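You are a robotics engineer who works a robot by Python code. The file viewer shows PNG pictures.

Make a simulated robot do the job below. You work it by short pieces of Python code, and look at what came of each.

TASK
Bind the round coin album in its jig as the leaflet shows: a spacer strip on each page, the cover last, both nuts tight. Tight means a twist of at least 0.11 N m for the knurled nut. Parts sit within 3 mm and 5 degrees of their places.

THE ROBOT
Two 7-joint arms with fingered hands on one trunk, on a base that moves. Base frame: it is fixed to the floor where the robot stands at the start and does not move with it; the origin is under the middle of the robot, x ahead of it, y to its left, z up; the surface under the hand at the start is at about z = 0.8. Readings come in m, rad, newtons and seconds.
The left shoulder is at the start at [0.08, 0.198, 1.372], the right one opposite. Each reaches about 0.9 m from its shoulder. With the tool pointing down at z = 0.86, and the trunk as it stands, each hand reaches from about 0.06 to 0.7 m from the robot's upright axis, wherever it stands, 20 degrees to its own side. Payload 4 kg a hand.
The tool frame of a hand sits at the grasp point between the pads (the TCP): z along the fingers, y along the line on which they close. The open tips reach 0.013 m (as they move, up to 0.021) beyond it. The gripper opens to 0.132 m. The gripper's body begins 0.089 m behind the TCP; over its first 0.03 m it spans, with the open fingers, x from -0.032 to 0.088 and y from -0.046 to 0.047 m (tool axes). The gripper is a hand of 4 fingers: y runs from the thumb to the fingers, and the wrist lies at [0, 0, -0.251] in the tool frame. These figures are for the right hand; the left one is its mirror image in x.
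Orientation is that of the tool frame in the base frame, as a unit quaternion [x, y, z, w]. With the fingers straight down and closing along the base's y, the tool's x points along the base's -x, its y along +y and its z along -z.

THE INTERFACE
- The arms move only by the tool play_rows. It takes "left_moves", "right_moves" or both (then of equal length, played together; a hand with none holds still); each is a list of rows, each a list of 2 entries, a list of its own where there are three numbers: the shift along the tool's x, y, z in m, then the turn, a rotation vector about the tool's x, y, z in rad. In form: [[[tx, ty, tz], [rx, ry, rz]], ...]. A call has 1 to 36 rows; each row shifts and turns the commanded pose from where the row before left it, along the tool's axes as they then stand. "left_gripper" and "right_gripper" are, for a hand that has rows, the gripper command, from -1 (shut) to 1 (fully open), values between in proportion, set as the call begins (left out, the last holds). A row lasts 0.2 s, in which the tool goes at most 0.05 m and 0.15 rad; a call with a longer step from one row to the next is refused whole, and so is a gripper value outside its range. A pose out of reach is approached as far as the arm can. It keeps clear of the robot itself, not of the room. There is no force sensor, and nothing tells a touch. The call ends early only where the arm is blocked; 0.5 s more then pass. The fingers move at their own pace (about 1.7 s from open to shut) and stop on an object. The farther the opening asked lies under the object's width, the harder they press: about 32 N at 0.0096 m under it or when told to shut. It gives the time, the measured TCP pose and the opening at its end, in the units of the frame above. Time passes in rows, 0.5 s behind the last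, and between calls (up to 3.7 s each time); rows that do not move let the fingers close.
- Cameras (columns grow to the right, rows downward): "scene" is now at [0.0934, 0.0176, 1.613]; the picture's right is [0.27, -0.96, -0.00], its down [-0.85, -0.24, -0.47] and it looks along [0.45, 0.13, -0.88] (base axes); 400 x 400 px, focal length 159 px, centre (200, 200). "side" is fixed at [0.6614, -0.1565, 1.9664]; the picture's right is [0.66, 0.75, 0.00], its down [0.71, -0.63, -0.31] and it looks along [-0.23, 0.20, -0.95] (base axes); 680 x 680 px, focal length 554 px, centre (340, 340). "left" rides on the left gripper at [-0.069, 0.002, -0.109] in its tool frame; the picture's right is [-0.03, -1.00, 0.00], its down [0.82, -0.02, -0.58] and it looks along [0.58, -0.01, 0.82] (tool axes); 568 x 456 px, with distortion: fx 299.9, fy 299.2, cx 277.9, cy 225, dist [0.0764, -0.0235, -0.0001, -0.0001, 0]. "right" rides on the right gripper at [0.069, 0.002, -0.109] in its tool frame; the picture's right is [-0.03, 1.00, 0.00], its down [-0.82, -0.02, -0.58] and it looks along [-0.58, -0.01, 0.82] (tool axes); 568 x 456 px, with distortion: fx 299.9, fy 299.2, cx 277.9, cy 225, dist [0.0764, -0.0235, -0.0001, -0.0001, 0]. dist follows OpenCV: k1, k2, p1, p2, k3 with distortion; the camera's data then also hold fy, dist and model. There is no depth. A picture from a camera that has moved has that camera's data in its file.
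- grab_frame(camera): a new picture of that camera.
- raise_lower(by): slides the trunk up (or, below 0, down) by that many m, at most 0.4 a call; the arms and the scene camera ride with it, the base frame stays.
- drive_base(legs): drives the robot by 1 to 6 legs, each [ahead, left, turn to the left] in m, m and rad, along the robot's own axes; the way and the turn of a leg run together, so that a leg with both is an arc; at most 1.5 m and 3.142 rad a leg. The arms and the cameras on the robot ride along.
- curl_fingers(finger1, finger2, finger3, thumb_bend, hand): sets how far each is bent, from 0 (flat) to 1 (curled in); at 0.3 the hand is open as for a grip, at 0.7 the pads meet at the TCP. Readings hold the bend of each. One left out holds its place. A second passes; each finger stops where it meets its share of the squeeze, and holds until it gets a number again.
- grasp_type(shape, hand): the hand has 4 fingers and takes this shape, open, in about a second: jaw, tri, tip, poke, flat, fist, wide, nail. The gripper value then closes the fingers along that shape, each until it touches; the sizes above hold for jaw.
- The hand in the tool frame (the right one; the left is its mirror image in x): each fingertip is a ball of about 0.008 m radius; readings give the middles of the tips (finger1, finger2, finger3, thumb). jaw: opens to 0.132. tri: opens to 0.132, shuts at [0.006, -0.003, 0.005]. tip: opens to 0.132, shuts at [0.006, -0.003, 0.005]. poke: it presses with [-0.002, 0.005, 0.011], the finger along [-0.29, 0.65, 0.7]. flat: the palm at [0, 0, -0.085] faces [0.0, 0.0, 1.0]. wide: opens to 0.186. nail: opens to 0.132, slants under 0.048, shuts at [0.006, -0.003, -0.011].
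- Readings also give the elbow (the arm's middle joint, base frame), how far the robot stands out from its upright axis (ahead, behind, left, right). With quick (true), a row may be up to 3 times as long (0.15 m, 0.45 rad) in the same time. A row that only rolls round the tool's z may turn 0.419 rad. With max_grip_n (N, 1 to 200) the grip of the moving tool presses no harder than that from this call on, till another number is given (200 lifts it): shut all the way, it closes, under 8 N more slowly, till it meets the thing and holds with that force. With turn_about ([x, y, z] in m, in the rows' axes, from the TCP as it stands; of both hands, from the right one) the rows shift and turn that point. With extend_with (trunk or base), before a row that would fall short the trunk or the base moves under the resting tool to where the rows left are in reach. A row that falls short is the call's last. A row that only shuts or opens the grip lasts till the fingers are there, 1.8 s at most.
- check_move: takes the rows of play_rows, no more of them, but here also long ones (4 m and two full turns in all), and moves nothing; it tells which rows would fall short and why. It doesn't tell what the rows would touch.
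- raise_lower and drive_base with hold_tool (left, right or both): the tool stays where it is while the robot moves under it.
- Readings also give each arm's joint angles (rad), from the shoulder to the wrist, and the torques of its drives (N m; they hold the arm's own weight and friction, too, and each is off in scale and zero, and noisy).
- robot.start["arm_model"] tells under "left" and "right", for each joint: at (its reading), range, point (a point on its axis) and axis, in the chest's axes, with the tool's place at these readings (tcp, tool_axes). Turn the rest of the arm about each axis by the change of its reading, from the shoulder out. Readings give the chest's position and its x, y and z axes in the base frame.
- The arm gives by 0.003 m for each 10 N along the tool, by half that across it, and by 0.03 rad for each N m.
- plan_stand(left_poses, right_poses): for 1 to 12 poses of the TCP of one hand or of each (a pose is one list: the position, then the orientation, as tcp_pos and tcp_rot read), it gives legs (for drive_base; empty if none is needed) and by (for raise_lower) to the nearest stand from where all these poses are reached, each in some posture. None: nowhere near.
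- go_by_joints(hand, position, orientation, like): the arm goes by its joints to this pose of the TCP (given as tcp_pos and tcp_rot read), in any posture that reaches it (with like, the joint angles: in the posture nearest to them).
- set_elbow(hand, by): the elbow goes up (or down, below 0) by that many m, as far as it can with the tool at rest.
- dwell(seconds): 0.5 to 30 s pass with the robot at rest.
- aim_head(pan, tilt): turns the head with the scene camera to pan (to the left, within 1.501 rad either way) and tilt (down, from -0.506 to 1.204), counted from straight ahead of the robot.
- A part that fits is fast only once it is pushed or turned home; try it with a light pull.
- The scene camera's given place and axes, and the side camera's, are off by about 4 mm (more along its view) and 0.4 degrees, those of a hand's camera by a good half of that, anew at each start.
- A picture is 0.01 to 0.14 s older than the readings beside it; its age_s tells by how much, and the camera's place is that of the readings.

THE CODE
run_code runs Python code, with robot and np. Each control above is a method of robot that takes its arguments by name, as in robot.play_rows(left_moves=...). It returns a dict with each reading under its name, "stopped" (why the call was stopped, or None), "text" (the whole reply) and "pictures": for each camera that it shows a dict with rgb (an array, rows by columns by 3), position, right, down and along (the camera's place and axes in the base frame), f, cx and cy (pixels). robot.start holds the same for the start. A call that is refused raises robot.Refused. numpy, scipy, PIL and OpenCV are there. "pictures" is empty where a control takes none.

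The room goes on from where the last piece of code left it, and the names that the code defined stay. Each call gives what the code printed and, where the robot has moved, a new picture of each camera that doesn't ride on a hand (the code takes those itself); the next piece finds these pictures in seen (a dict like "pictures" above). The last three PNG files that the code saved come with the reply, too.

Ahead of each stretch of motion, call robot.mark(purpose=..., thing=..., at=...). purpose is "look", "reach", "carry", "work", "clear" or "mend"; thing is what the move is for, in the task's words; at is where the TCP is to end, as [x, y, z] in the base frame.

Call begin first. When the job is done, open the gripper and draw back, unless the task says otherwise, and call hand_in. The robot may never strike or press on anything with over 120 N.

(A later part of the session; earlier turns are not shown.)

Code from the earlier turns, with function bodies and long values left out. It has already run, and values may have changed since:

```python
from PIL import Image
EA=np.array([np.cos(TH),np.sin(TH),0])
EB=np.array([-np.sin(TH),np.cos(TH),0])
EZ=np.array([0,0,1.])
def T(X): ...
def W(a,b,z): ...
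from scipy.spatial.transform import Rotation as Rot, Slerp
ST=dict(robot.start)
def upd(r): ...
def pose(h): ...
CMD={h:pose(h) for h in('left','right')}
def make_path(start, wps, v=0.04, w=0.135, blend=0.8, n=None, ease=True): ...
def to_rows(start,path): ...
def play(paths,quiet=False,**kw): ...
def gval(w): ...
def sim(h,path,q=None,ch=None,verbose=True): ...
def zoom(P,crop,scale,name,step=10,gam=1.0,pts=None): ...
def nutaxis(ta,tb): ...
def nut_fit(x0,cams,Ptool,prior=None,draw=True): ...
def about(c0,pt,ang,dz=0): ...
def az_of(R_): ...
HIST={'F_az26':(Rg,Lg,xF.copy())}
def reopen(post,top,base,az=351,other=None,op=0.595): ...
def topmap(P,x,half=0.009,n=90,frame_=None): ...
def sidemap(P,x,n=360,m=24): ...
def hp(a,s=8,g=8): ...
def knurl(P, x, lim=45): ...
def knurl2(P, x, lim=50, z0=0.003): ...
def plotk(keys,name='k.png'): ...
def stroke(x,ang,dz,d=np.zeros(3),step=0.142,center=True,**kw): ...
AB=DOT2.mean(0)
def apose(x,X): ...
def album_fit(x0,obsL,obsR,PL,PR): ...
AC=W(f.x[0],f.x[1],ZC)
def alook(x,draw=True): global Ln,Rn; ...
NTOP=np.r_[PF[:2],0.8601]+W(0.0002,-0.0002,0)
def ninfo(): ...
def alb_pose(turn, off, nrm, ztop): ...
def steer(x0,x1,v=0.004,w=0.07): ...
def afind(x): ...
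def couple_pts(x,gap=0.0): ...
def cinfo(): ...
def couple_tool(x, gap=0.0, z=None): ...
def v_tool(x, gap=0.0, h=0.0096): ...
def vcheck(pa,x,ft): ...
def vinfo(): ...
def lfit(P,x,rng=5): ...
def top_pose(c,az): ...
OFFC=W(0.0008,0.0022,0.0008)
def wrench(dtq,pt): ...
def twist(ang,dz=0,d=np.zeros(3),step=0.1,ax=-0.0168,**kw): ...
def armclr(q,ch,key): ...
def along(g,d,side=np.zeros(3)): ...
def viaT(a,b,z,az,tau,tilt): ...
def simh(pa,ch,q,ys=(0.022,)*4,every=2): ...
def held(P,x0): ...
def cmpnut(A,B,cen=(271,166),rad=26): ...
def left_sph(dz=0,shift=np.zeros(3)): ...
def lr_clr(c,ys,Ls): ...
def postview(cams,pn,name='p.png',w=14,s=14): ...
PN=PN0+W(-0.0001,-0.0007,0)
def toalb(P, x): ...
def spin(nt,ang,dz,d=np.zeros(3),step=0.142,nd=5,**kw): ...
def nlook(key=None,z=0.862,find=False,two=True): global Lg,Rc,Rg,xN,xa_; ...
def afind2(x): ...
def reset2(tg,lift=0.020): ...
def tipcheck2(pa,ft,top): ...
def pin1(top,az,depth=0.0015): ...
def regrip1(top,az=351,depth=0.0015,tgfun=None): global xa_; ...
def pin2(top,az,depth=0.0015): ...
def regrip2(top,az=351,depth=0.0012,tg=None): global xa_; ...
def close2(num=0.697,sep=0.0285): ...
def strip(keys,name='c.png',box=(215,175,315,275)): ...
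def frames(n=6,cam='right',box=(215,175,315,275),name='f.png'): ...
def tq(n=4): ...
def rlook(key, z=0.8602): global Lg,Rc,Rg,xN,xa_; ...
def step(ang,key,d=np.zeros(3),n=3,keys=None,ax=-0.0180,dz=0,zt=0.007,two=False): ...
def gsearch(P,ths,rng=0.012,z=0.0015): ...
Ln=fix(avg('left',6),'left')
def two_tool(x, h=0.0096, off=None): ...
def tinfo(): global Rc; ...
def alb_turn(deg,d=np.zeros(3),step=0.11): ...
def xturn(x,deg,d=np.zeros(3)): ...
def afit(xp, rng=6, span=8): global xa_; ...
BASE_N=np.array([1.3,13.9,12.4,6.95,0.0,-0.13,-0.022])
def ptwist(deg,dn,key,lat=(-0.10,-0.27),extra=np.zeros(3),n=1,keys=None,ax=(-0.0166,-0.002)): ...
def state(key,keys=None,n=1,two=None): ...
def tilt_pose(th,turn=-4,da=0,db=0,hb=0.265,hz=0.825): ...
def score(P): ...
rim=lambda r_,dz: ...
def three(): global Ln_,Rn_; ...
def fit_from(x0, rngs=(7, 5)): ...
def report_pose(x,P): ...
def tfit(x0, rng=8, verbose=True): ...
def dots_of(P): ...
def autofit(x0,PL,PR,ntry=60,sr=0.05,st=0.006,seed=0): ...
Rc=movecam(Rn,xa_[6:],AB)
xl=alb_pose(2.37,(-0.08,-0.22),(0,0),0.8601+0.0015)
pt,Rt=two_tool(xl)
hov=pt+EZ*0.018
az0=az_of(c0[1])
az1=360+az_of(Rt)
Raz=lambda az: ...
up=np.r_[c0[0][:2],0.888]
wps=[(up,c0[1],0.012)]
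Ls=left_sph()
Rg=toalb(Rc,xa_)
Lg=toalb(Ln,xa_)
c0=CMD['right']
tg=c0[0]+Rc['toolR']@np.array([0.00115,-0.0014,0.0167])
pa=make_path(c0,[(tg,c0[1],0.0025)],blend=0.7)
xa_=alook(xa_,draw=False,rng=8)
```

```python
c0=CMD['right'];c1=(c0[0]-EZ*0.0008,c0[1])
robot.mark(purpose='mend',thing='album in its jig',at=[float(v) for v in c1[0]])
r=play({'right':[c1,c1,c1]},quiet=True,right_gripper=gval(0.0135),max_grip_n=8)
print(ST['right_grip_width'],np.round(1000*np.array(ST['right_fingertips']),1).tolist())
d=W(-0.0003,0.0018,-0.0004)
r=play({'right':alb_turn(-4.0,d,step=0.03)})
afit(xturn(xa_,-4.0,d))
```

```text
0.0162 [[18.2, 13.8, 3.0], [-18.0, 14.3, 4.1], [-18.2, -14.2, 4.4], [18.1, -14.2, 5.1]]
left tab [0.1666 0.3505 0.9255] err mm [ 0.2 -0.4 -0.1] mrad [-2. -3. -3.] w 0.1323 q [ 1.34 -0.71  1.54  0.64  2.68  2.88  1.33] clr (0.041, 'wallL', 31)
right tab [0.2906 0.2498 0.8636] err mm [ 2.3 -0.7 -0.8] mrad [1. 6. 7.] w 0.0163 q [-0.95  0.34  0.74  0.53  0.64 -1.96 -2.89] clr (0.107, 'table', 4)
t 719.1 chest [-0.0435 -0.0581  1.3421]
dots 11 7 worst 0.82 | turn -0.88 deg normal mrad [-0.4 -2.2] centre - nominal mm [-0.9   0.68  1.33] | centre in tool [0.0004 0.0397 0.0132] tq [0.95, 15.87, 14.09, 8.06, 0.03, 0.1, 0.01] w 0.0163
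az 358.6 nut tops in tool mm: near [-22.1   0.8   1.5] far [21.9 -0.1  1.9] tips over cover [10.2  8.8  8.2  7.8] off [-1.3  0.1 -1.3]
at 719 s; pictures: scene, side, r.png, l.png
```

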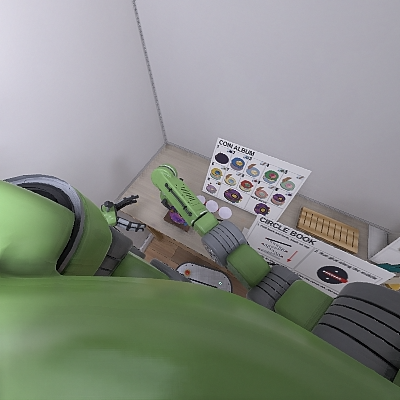

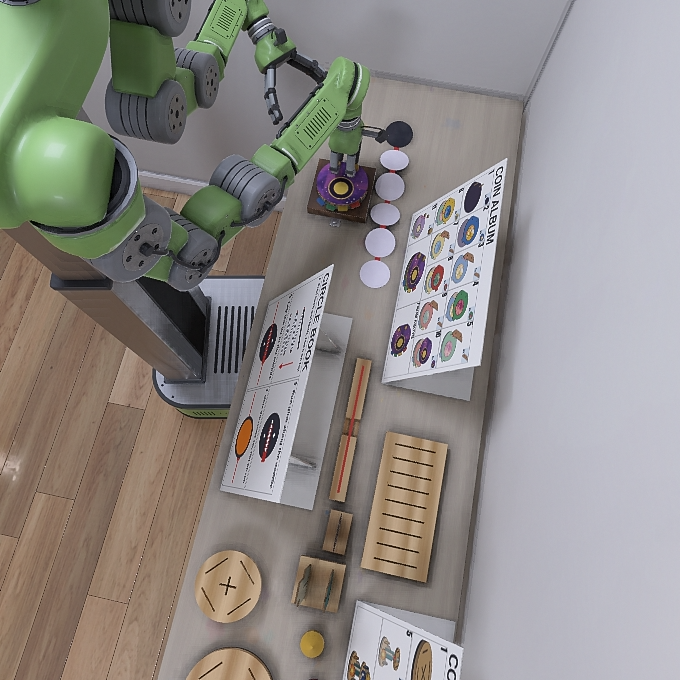

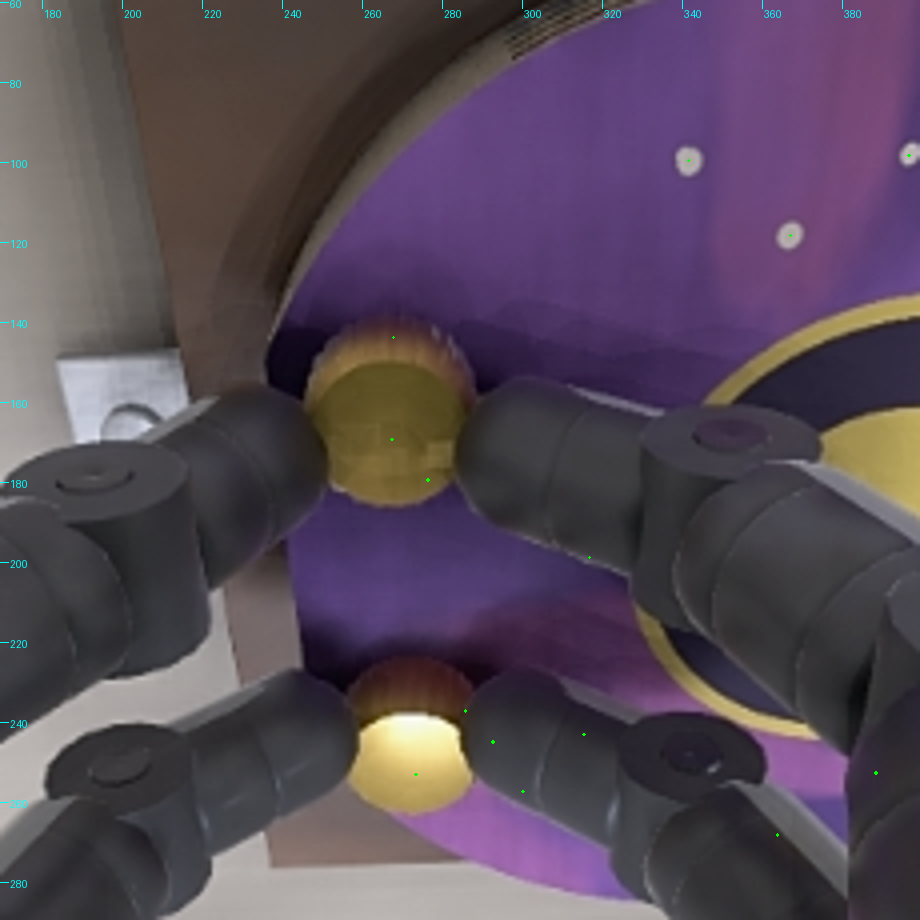

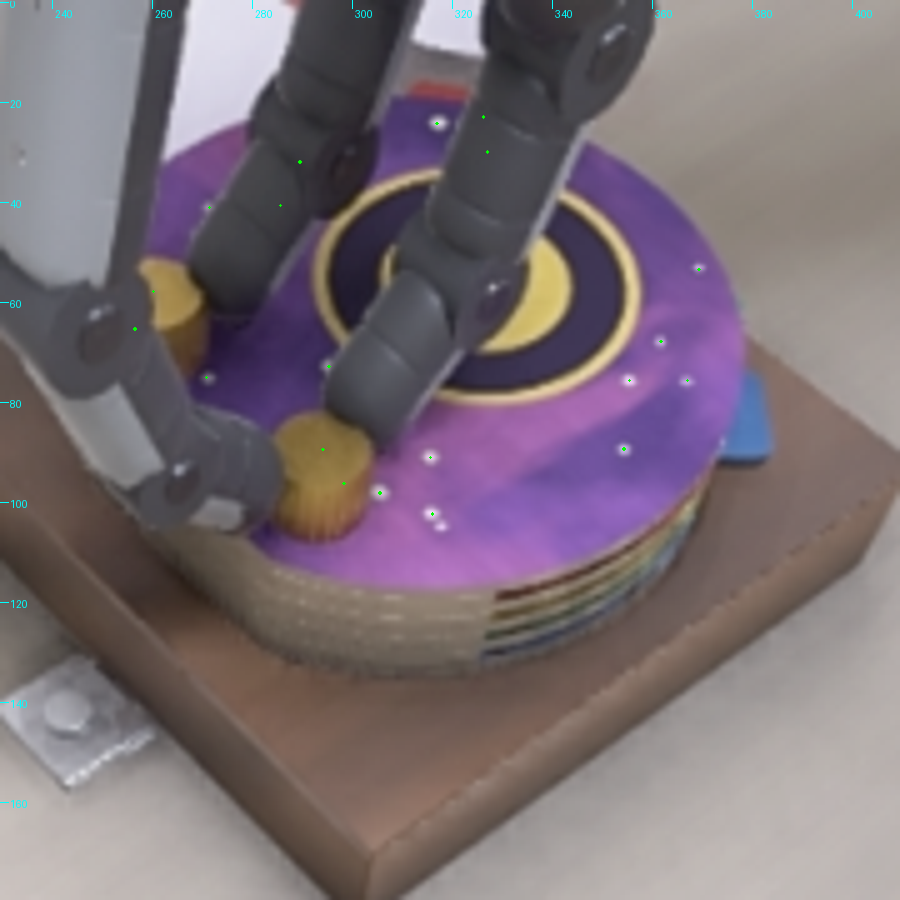

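```python
def pose_from_hist(k,Lnow):
    Lg_=HIST[k][1];B0=np.column_stack([Lnow[q] for q in('right','down','along')]);B1=np.column_stack([Lg_[q] for q in('right','down','along')])
    Ra=B0@B1.T;t=Lnow['position']-AB-Ra@(Lg_['position']-AB);x=np.r_[Rot.from_matrix(Ra).as_rotvec(),t]
    print(k,'turn %.2f'%np.degrees(np.arctan2((Ra@EA)@EB,(Ra@EA)@EA)),'normal',np.round(1000*T(Ra@EZ)[:2],1),'centre',np.round(1000*T(apose(x,AC)-AC),2));return x
for k in ('N_u0','N_u1','N_u2','N_u5','N_u8','N_u9','N_u10','N_u11'): pose_from_hist(k,Ln)
ims=[]
for P in (HIST['N_u0'][1],HIST['N_u9'][1],Ln):
    zoom(P,(270,60,410,185),5,'/tmp/t.png',step=20,gam=0.7);ims.append(np.array(Image.open('/tmp/t.png').convert('RGB')))
Image.fromarray(np.hstack(ims)).save('c.png')
```

```text
N_u0 turn -1.50 normal [3.5 0.3] centre [-0.81 -0.47 -0.09]
N_u1 turn -1.51 normal [2.5 2.8] centre [-0.59 -0.4  -0.18]
N_u2 turn -1.98 normal [1.8 3.8] centre [ 0.47  0.24 -0.71]
N_u5 turn -2.54 normal [0.6 4.3] centre [-0.58 -0.53  0.04]
N_u8 turn -3.35 normal [1.9 8. ] centre [ 1.36  0.56 -1.61]
N_u9 turn -3.74 normal [0.7 3.6] centre [-0.83 -0.73 -0.77]
N_u10 turn -3.55 normal [4.4 7.5] centre [ 2.02  1.49 -1.58]
N_u11 turn -3.89 normal [7.9 7.7] centre [ 2.17  1.15 -1.52]
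at 719 s; pictures: t.png
```

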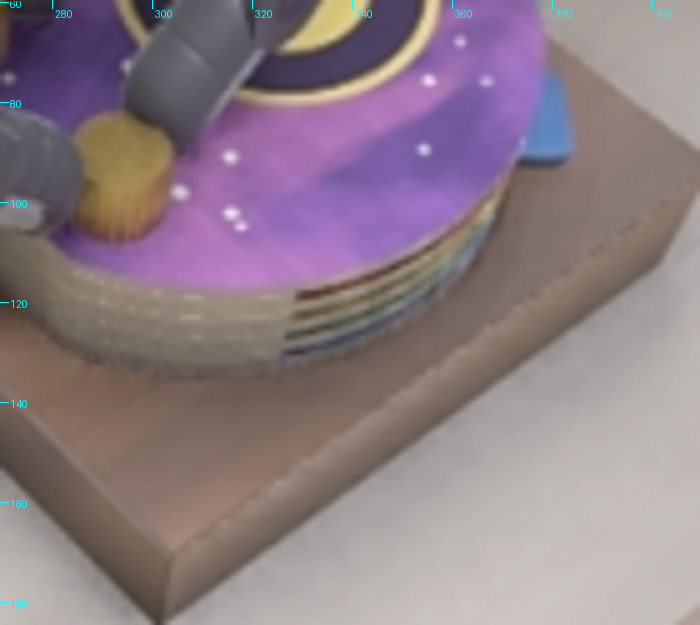

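View /tmp/t.png

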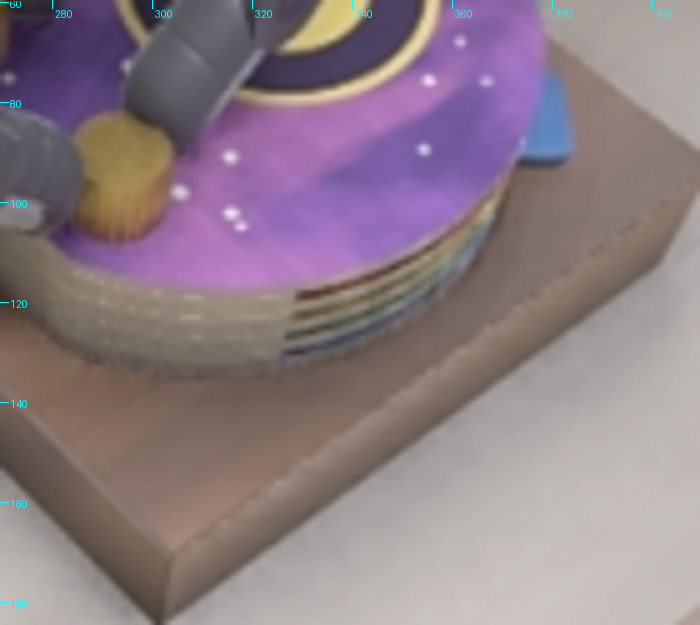

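```python
Image.fromarray(np.hstack(ims)).save('cmp.png')
import os;print(os.getcwd())
```

```text
/workdir/runs/start0
at 719 s; pictures: none, as the robot has not moved
```

```python
Image.fromarray(np.hstack([ims[0],ims[2]])).save('c.png')
```

```text
at 719 s; pictures: c.png
```

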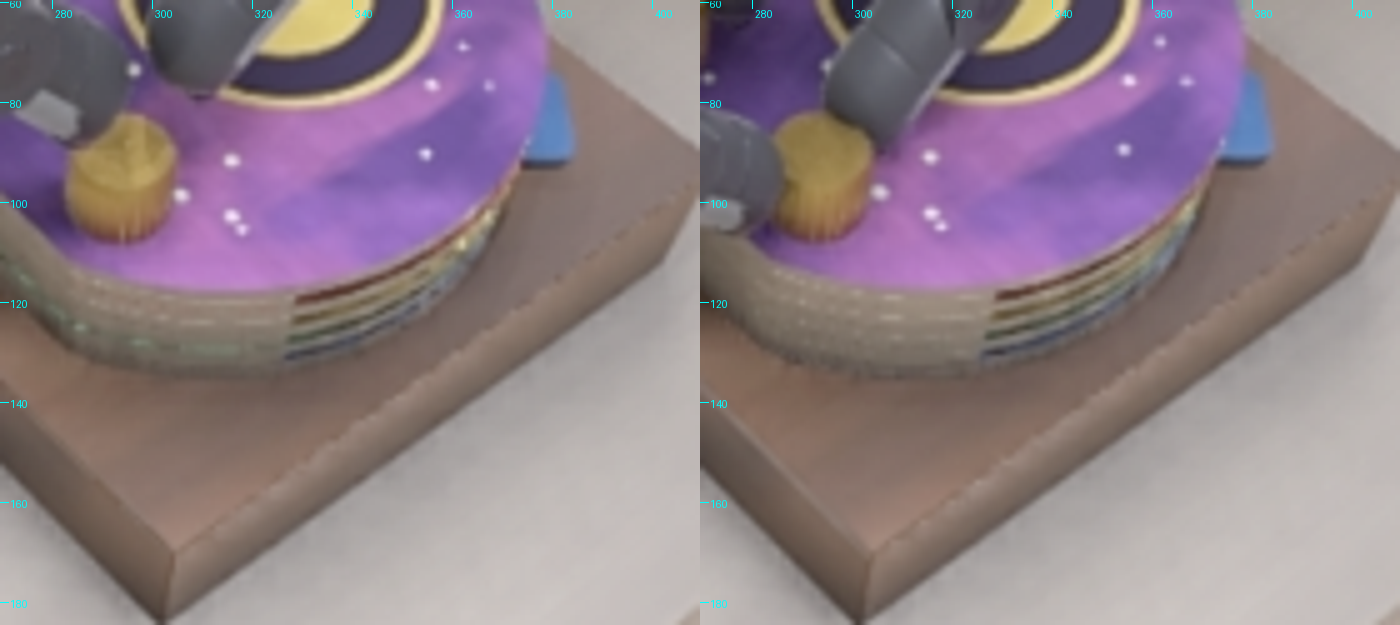

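```python
c0=CMD['right'];off=Rc['toolp']-c0[0]
Rt=top_pose(np.zeros(3),351.5)[1];ntop=apose(xa_,np.r_[PN[:2],0.86]);ntop[2]=0.8600
hov=ntop-Rt@np.array([-0.017,0,0.0215])-off
print(T(hov),T(c0[0]))
pa=[c0,c0]+make_path(c0,[(c0[0]+EZ*0.012,c0[1],0.005),(hov,Rt,0.004)],w=0.05,blend=0.7)
robot.mark(purpose='reach',thing='second knurled nut',at=[float(v) for v in hov])
r=play({'right':pa},right_gripper=gval(0.030),max_grip_n=200)
r=upd(robot.curl_fingers(finger1=0.36,finger2=0.662,finger3=0.662,thumb_bend=0.39,hand='right'))
nlook('N_v0',z=0.8600,find=True)
```

```text
[0.283  0.2477 0.8828] [0.2883 0.2505 0.8644]
left tab [0.1665 0.3507 0.9254] err mm [ 0.1 -0.2 -0.2] mrad [-2. -3. -3.] w 0.1323 q [ 1.34 -0.71  1.54  0.64  2.68  2.88  1.33] clr (0.041, 'wallL', 31)
right tab [0.2844 0.2463 0.8825] err mm [ 1.4 -1.3 -0.3] mrad [-0.  8.  6.] w 0.0307 q [-0.96  0.3   0.83  0.52  0.67 -2.03 -2.71] clr (0.126, 'table', 4)
t 722.4 chest [-0.0437 -0.0579  1.3421]
dots 12 14 worst 0.84 | turn -0.87 deg normal mrad [3.5 0.3] centre - nominal mm [-0.36 -0.11  0.32] | centre in tool [0.0107 0.0363 0.0335] tq [1.21, 14.18, 12.85, 7.11, 0.0, -0.14, -0.03] w 0.1067
top [0.2654 0.25   0.8602] tilt [ 0.1 -0.3] n [(40, 17), (31, 21)] rms 0.25 in tool [-0.0167 -0.0001  0.0219] [ 0.008  0.005 -1.   ]
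az 351.1 post moved [0.3 0.2 0.4] real-CMD [-0.9 -0.1 -0.3] tips [[18.2, 62.9, 6.0], [-17.8, 14.3, 5.0], [-17.9, -15.7, 5.4], [18.2, -59.1, 5.5]]
at 723 s; pictures: scene, side, t.png, z.png
```

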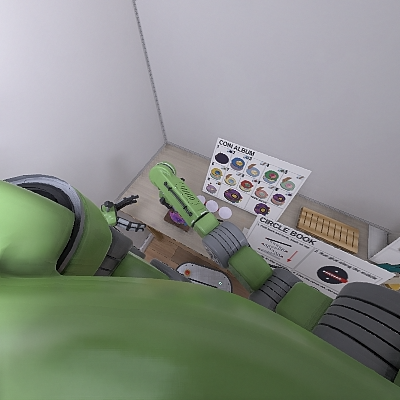

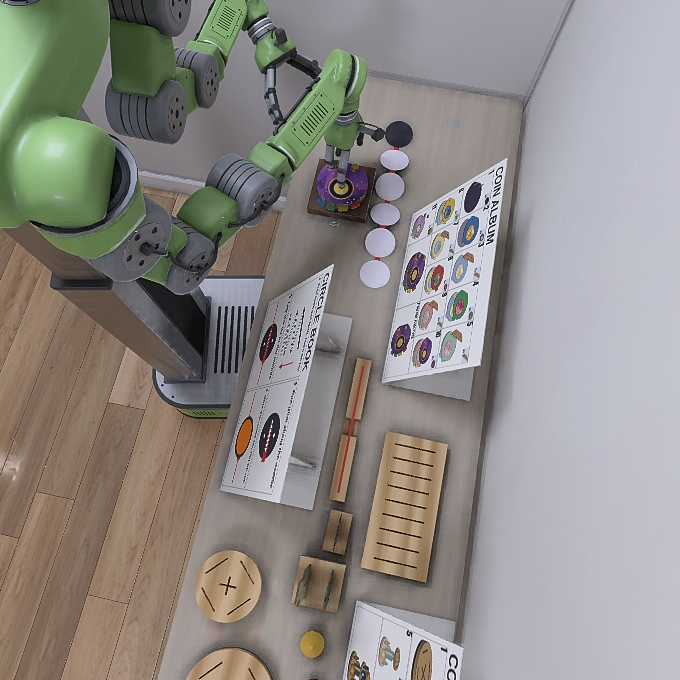

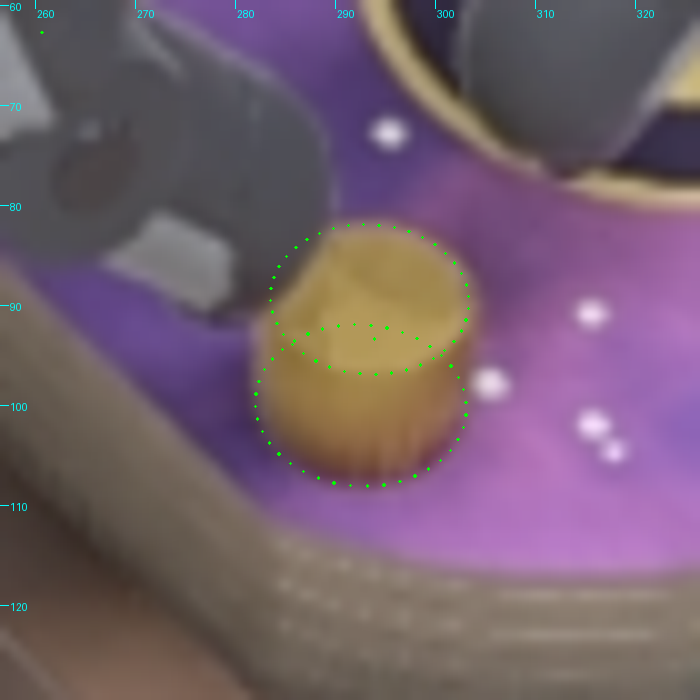

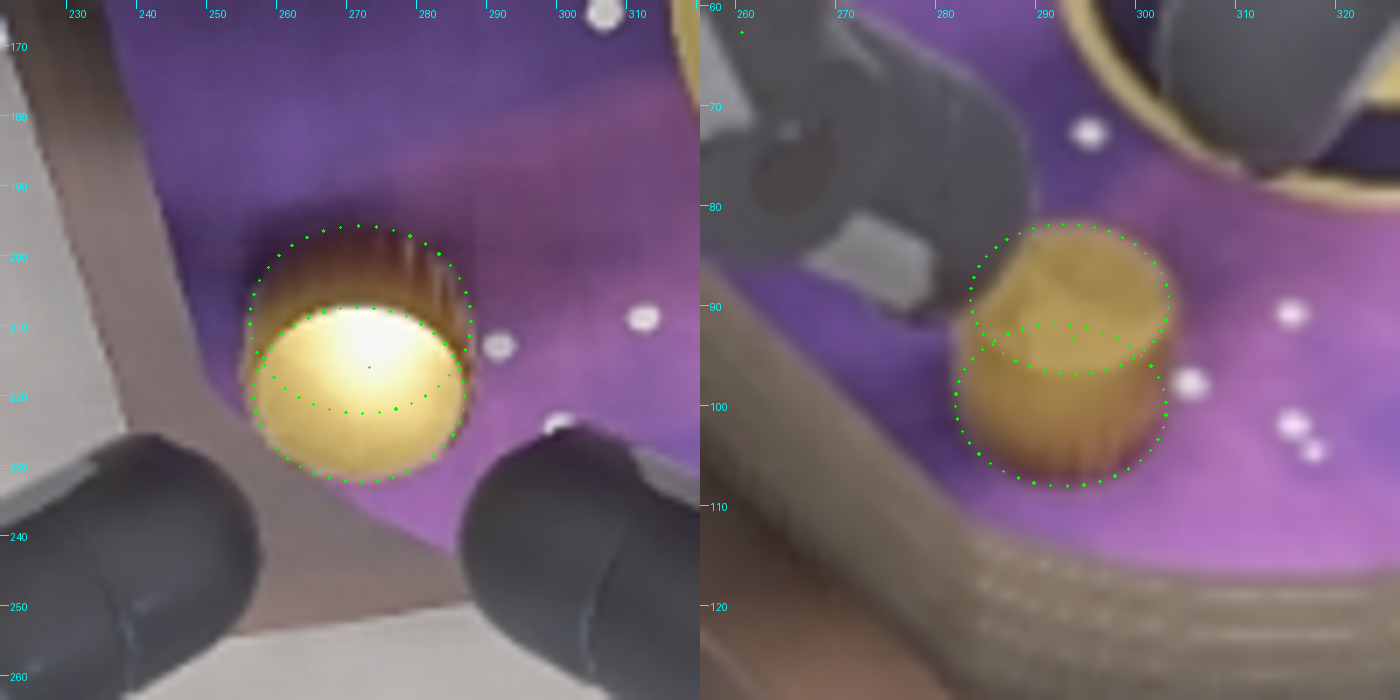

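```python
c0=CMD['right'];tg=c0[0]+Rc['toolR']@np.array([0.0003,0.0,0.0111])
pa=make_path(c0,[(tg,c0[1],0.003)],blend=0.6)
robot.mark(purpose='reach',thing='second knurled nut',at=[float(v) for v in tg])
r=play({'right':pa})
nlook('N_v1',z=0.8601);print(ST['right_joint torques'])
```

```text
left tab [0.1665 0.3507 0.9255] err mm [ 0.1 -0.2 -0.1] mrad [-4. -3. -2.] w 0.1323 q [ 1.34 -0.71  1.54  0.64  2.68  2.88  1.33] clr (0.041, 'wallL', 31)
right tab [0.2857 0.2471 0.8701] err mm [ 2.4 -0.5 -1.6] mrad [0. 6. 6.] w 0.1075 q [-0.96  0.31  0.8   0.52  0.65 -1.99 -2.74] clr (0.115, 'table', 4)
t 724.8 chest [-0.0437 -0.0579  1.3421]
dots 13 13 worst 0.50 | turn -0.82 deg normal mrad [3.1 1. ] centre - nominal mm [-0.38 -0.01  0.41] | centre in tool [0.0099 0.0365 0.0217] tq [1.38, 14.44, 12.43, 7.09, -0.04, -0.08, -0.05] w 0.1075
top [0.2655 0.2499 0.8602] tilt [-0.4 -0.3] n [(31, 19), (23, 18)] rms 0.20 in tool [-0.0174  0.0002  0.0102] [-0.002  0.005 -1.   ]
az 351.1 post moved [0.2 0.3 0.4] real-CMD [-0.4  0.2 -0.9] tips [[18.7, 64.5, 5.8], [-17.8, 14.3, 5.0], [-17.9, -15.7, 5.4], [18.2, -59.1, 5.5]]
[1.38, 14.44, 12.43, 7.09, -0.04, -0.08, -0.05]
at 725 s; pictures: scene, side, t.png, z.png
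```

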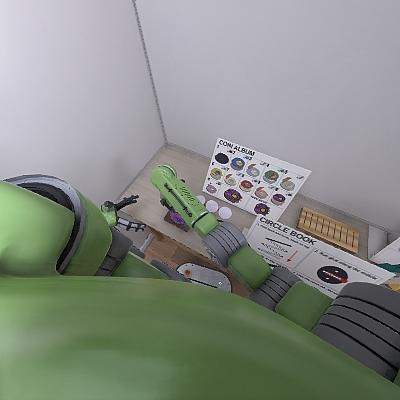

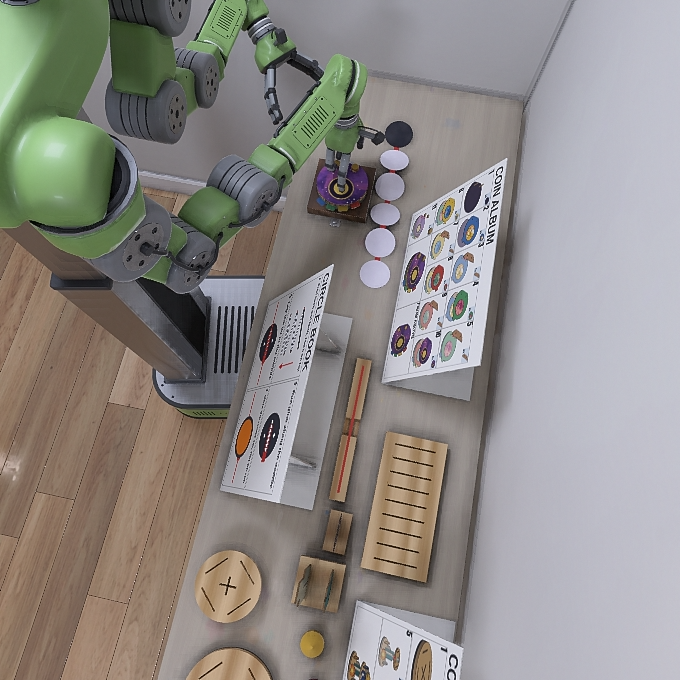

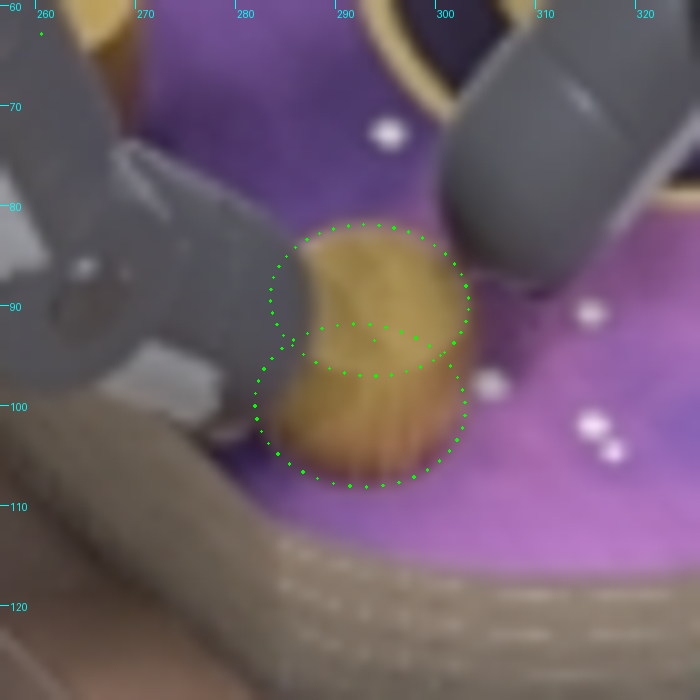

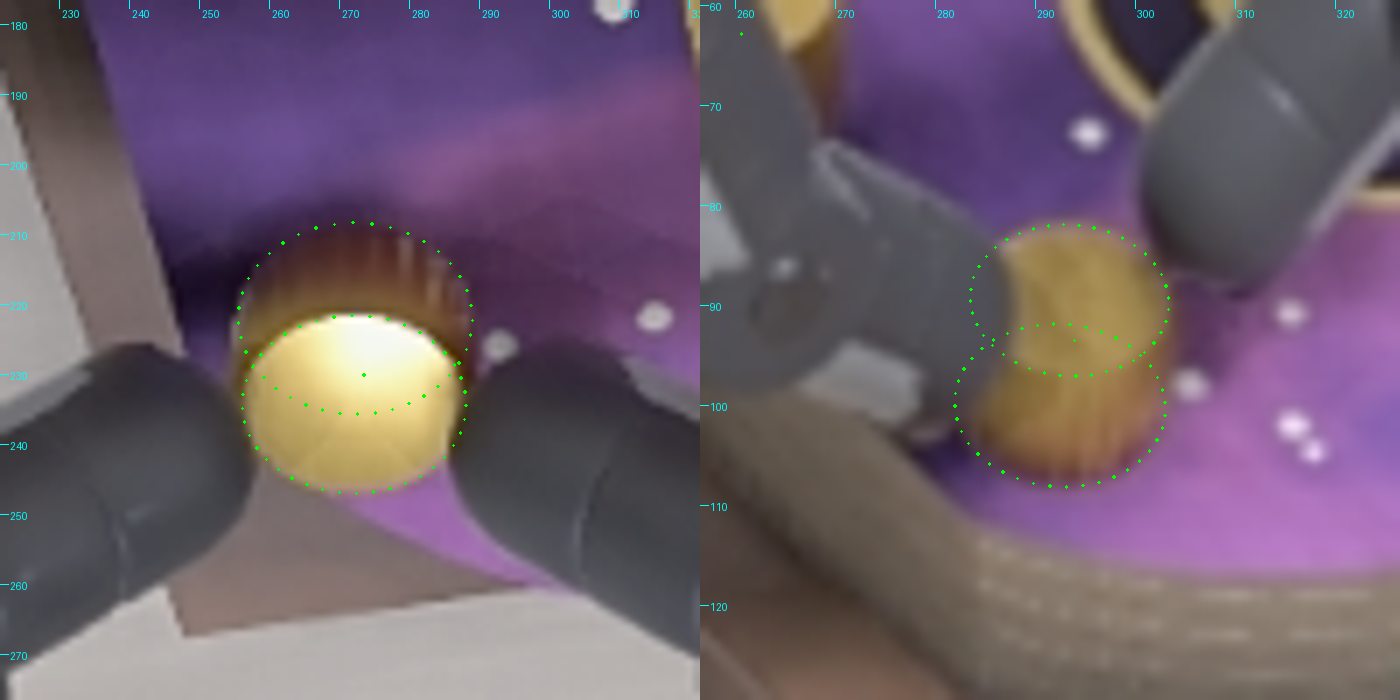

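```python
def kphase(P,x,lim=35):
    a_,v=knurl2(P,x,lim=lim+10);m=a_[len(a_)//2];w=np.clip(1-((a_-m)/lim)**2,0,None)
    c=(w*v*np.exp(-1j*np.radians(24*a_))).sum()/w.sum();return -np.degrees(np.angle(c))/24%15,abs(c)*2
for k in [k for k in HIST if k.startswith(('F_t','N_u','N_v'))]:
    P,L_,x=HIST[k];pr,ar=kphase(P,x);pl,al=kphase(L_,x)
    print(k,'az %.1f'%az_of(P['toolR']),'right %.1f (%.3f)'%(pr,ar),'left %.1f (%.3f)'%(pl,al),np.round(1000*(x[:3]-P['toolp'])@P['toolR'],1))
```

```text
F_t0 az 345.1 right 3.3 (0.034) left 6.2 (0.007) [-16.5  -0.   14.2]
F_t1 az 345.1 right 3.6 (0.048) left 9.2 (0.048) [-16.4   2.3  13. ]
F_t2 az 337.5 right 4.1 (0.058) left 9.4 (0.054) [-16.1   1.2  12.9]
F_t3 az 337.3 right 4.1 (0.041) left 8.7 (0.073) [-16.2   0.   12.2]
F_t4 az 329.6 right 9.2 (0.029) left 8.7 (0.052) [-16.4  -0.6  11.7]
F_t5 az 318.6 right 1.4 (0.077) left 6.0 (0.050) [-16.8  -2.6  10.4]
F_t6 az 317.8 right 3.8 (0.018) left 6.4 (0.047) [-16.9   0.2  29.4]
N_u0 az 351.0 right 1.0 (0.101) left 7.2 (0.035) [-16.8  -0.1  22.3]
N_u1 az 351.0 right 14.6 (0.086) left 8.6 (0.027) [-16.8   0.   13.9]
N_u2 az 351.8 right 14.8 (0.091) left 7.3 (0.029) [-16.7   0.3  11.7]
N_u3 az 351.9 right 14.3 (0.088) left 7.9 (0.038) [-16.6  -0.1  13.9]
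N_u4 az 351.9 right 0.3 (0.079) left 7.5 (0.040) [-16.9  -0.2  11.1]
N_u5 az 352.0 right 0.2 (0.079) left 7.3 (0.020) [-17.   -0.3  12.8]
N_u6 az 352.4 right 12.8 (0.045) left 3.5 (0.020) [-16.4   0.4  11.9]
N_u7 az 352.7 right 0.2 (0.084) left 7.8 (0.025) [-16.7  -1.3  12.6]
N_u8 az 342.5 right 7.2 (0.086) left 13.3 (0.026) [-16.2  -2.2  12.7]
N_u9 az 320.5 right 8.9 (0.156) left 14.9 (0.034) [-15.5   0.6  11.4]
N_u10 az 309.3 right 3.1 (0.173) left 9.2 (0.008) [-14.8  -2.2  12.5]
N_u11 az 298.8 right 10.8 (0.169) left 13.4 (0.017) [-14.5  -1.9  12.5]
N_u12 az 277.1 right 7.4 (0.152) left 6.5 (0.033) [-14.8   2.2   8. ]
N_u13 az 247.2 right 14.6 (0.064) left 14.4 (0.010) [-14.3  -0.8  12.3]
N_u14 az 207.1 right 2.4 (0.017) left 1.3 (0.009) [-14.3   0.1  13. ]
N_u15 az 167.5 right 13.8 (0.007) left 5.1 (0.002) [-16.7   1.8  10.8]
N_v0 az 351.9 right 11.4 (0.066) left 2.8 (0.019) [-16.7  -0.1  21.9]
N_v1 az 352.0 right 11.5 (0.079) left 2.6 (0.022) [-17.4   0.2  10.2]
at 725 s; pictures: none, as the robot has not moved
```

```python
def vstate(key,n=1):
    m=tq(n);p,R_=pose('right');w_=wrench(m-BASE_N,p+R_@np.array([-0.0172,0,0.013]));print('force in tool',np.round(w_[:3]@R_,1),ST['right_bend'])
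    nlook(key,z=0.8601);P,L_,x=HIST[key];pr,ar=kphase(P,x);pl,al=kphase(L_,x)
    print('== t',ST['time'],key,'az(album) %.1f'%az_of(P['toolR']),'knurl right %.1f (%.3f)'%(pr,ar),'left %.1f (%.3f)'%(pl,al))
    return dict(w=w_,nut=1000*(x[:3]-P['toolp'])@P['toolR'],pr=pr,pl=pl,az=az_of(P['toolR']),tips=1000*np.array(ST['right_fingertips'][1:3]))
def vmove(deg,dn,extra=np.zeros(3),lat=(-0.10,-0.27),ax=(-0.0174,0.0)):
    c0=CMD['right'];p,R_=pose('right');axc=c0[0]+c0[1]@np.array([ax[0],ax[1],0.013]);d=W(lat[0]*dn,lat[1]*dn,-dn)+extra
    m=max(int(np.ceil(abs(np.radians(deg))/0.07)),int(np.ceil(abs(dn)/0.004)))+1;w=np.ones(m);w[0]=w[-1]=0.5;s=np.cumsum(w)/w.sum()
    pa=[(lambda c:(c[0]+d*t,c[1]))(about(c0,axc,np.radians(deg)*t)) for t in s]
    return play({'right':pa},quiet=True)
c0=CMD['right']
robot.mark(purpose='work',thing='second knurled nut',at=[float(v) for v in c0[0]])
play({'right':[(c0[0]+EZ*0.0009,c0[1])]},quiet=True)
r=upd(robot.curl_fingers(finger2=0.692,finger3=0.692,hand='right'))
CV0=CMD['right'];s=vstate('N_v2')
if abs(s['nut'][0]+17.6)<1.5 and abs(s['nut'][1])<2 and s['nut'][2]>11:
    vmove(0,0.015);s=vstate('N_v3')
strip([k for k in HIST if k.startswith('N_v')][-3:],box=(240,195,300,255))
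```

```text
tq mean [-0.12 13.43 10.98  5.9   0.38  0.2   0.02] J7 [0.02]
hand presses with (a,b,z) N [-1.4  1.1 -3.1] twist cw 0.026 resid [-0.53  0.94 -0.09 -0.23 -0.04 -0.01  0.  ]
force in tool [-1.6 -0.9  3.1] [0.36, 0.68, 0.69, 0.42]
dots 13 13 worst 0.64 | turn -0.56 deg normal mrad [1.1 5.7] centre - nominal mm [-0.14 -0.33  0.1 ] | centre in tool [0.0103 0.0363 0.0237] tq [-0.12, 13.43, 10.98, 5.9, 0.38, 0.2, 0.02] w 0.1075
top [0.2654 0.25   0.8603] tilt [ 0.5 -0.7] n [(13, 16), (11, 21)] rms 0.23 in tool [-0.0174  0.0001  0.0122] [ 0.014  0.005 -1.   ]
az 351.1 post moved [ 0.3 -0.1 -0.1] real-CMD [-0.5 -0.3 -0.1] tips [[18.7, 64.5, 5.8], [-18.3, 9.4, 6.0], [-18.1, -10.1, 5.4], [18.2, -59.1, 5.5]]
== t 726.3 N_v2 az(album) 351.7 knurl right 11.2 (0.075) left 2.4 (0.020)
tq mean [ 0.55  0.49  0.02 -0.98 -0.18 -0.27 -0.04] J7 [-0.04]
hand presses with (a,b,z) N [ -1.    0.3 -25.8] twist cw -0.013 resid [-0.18  0.13 -0.13  0.04 -0.01 -0.    0.  ]
force in tool [-1.   0.4 25.8] [0.36, 0.69, 0.69, 0.42]
dots 13 13 worst 0.47 | turn -1.01 deg normal mrad [1.6 4.6] centre - nominal mm [ 1.42 -0.85  0.31] | centre in tool [0.0107 0.0369 0.0216] tq [0.55, 0.49, 0.02, -0.98, -0.18, -0.27, -0.04] w 0.1076
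top [0.2655 0.2501 0.8601] tilt [ 0.5 -0. ] n [(14, 17), (9, 19)] rms 0.25 in tool [-0.0166  0.0001  0.0113] [ 0.002 -0.023 -1.   ]
az 351.2 post moved [ 2.1 -0.4  0.2] real-CMD [ 2.3  3.4 13.8] tips [[18.7, 64.5, 5.8], [-17.9, 10.4, 4.2], [-18.3, -9.9, 4.7], [18.2, -59.1, 5.5]]
== t 730.5 N_v3 az(album) 352.2 knurl right 11.3 (0.084) left 4.3 (0.023)
at 731 s; pictures: scene, side, t.png, z.png, c.png
```

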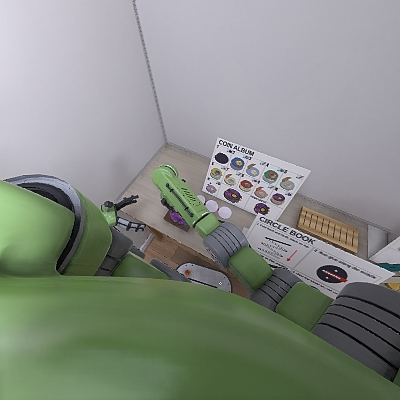

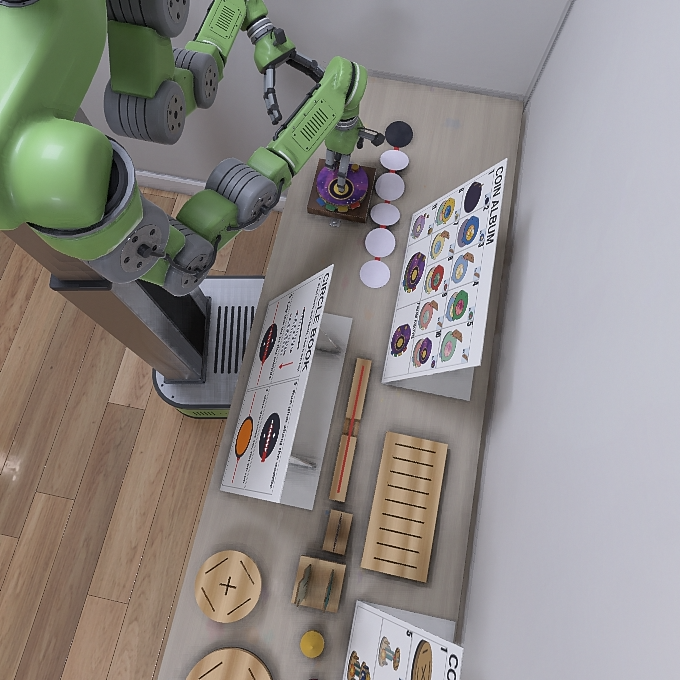

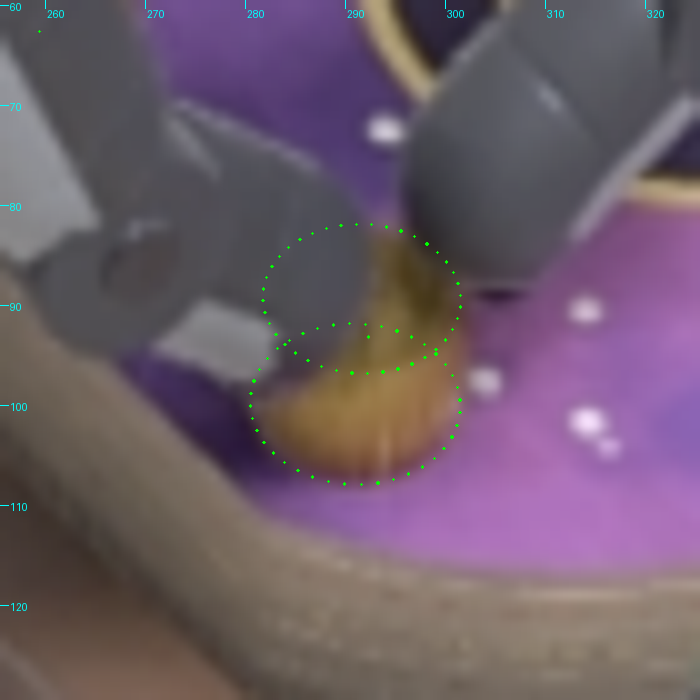

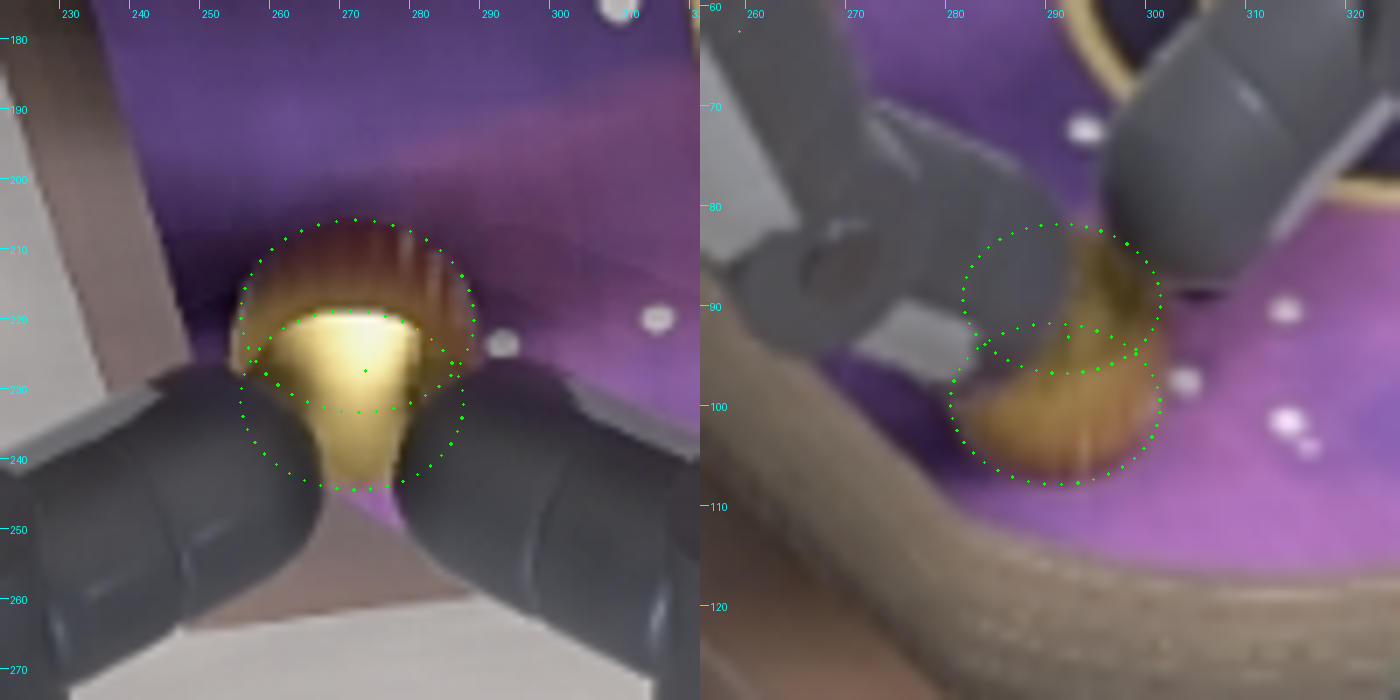

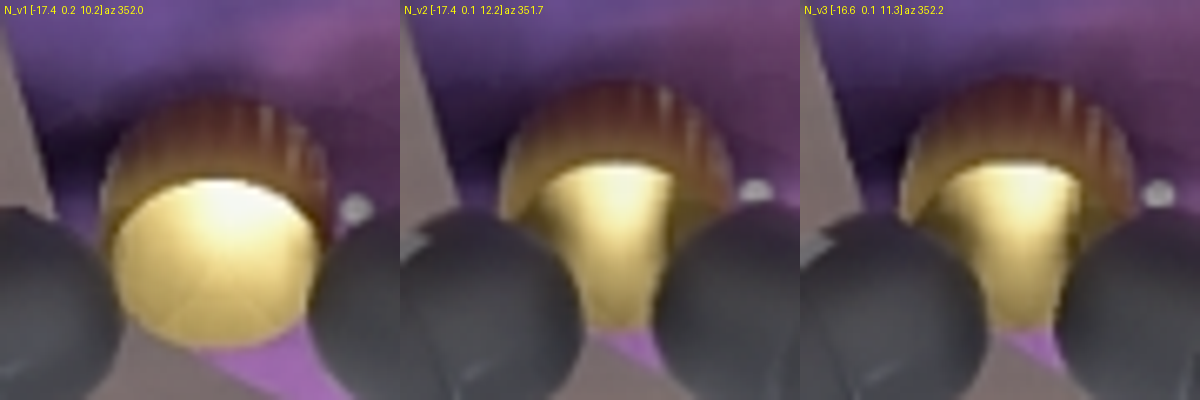

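```python
def good(s): return abs(s['nut'][0]+17.6)<2.4 and abs(s['nut'][1])<3 and s['nut'][2]>9.5
Rx_=CMD['right'][1][:,0]
vmove(0,0.0095,extra=Rx_*0.0008);s=vstate('N_v4')
if good(s):
    vmove(10,0);s=vstate('N_v5')
    if good(s):
        vmove(10,0);s=vstate('N_v6')
ks=[k for k in HIST if k.startswith('N_v')][-4:]
plotk(ks);strip(ks[-3:],box=(240,195,300,255))
```

```text
tq mean [ 0.59 -6.14 -6.84 -5.08 -0.85  0.49  0.06] J7 [0.06]
hand presses with (a,b,z) N [  2.    5.6 -44.3] twist cw -0.007 resid [-0.53  0.31 -0.13  0.   -0.04 -0.01  0.  ]
force in tool [ 1.3 -4.6 44.4] [0.36, 0.7, 0.7, 0.42]
dots 12 13 worst 0.59 | turn -1.03 deg normal mrad [-1.5 10.2] centre - nominal mm [-0.56 -1.46 -0.79] | centre in tool [0.011  0.0341 0.0216] tq [0.59, -6.14, -6.84, -5.08, -0.85, 0.49, 0.06] w 0.1076
top [0.2655 0.25   0.8604] tilt [ 0.1 -0.9] n [(14, 18), (8, 18)] rms 0.25 in tool [-0.0163 -0.0029  0.0116] [-0.011 -0.017 -1.   ]
az 351.4 post moved [ 0.1 -1.  -1.2] real-CMD [-0.2  2.7 22.3] tips [[18.7, 64.5, 5.8], [-18.3, 8.5, 5.2], [-18.5, -8.8, 4.6], [18.2, -59.1, 5.5]]
== t 732.5 N_v4 az(album) 352.5 knurl right 12.3 (0.096) left 3.2 (0.024)
tq mean [ 1.15 -4.62 -5.56 -4.12 -0.79  0.92  0.11] J7 [0.11]
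hand presses with (a,b,z) N [  2.9   8.1 -43.2] twist cw 0.007 resid [ 0.06 -0.04 -0.05  0.03  0.   -0.   -0.  ]
force in tool [ 0.9 -7.4 43.4] [0.36, 0.7, 0.72, 0.42]
dots 13 13 worst 0.68 | turn -1.34 deg normal mrad [-0.9  7.1] centre - nominal mm [-0.76 -1.13 -0.41] | centre in tool [0.0165 0.0288 0.0206] tq [1.15, -4.62, -5.56, -4.12, -0.79, 0.92, 0.11] w 0.1076
top [0.2655 0.25   0.8604] tilt [0.  0.1] n [(17, 15), (12, 20)] rms 0.21 in tool [-0.0167 -0.0031  0.0108] [-0.025 -0.032 -0.999]
az 341.4 post moved [ 0.2 -0.6 -0.7] real-CMD [-0.4  3.  21.9] tips [[18.7, 64.5, 5.8], [-18.3, 8.5, 5.2], [-18.2, -3.6, 4.4], [18.2, -59.1, 5.5]]
== t 734.5 N_v5 az(album) 342.8 knurl right 6.0 (0.106) left 11.6 (0.032)
at 736 s; pictures: scene, side, z.png, k.png, c.png
```

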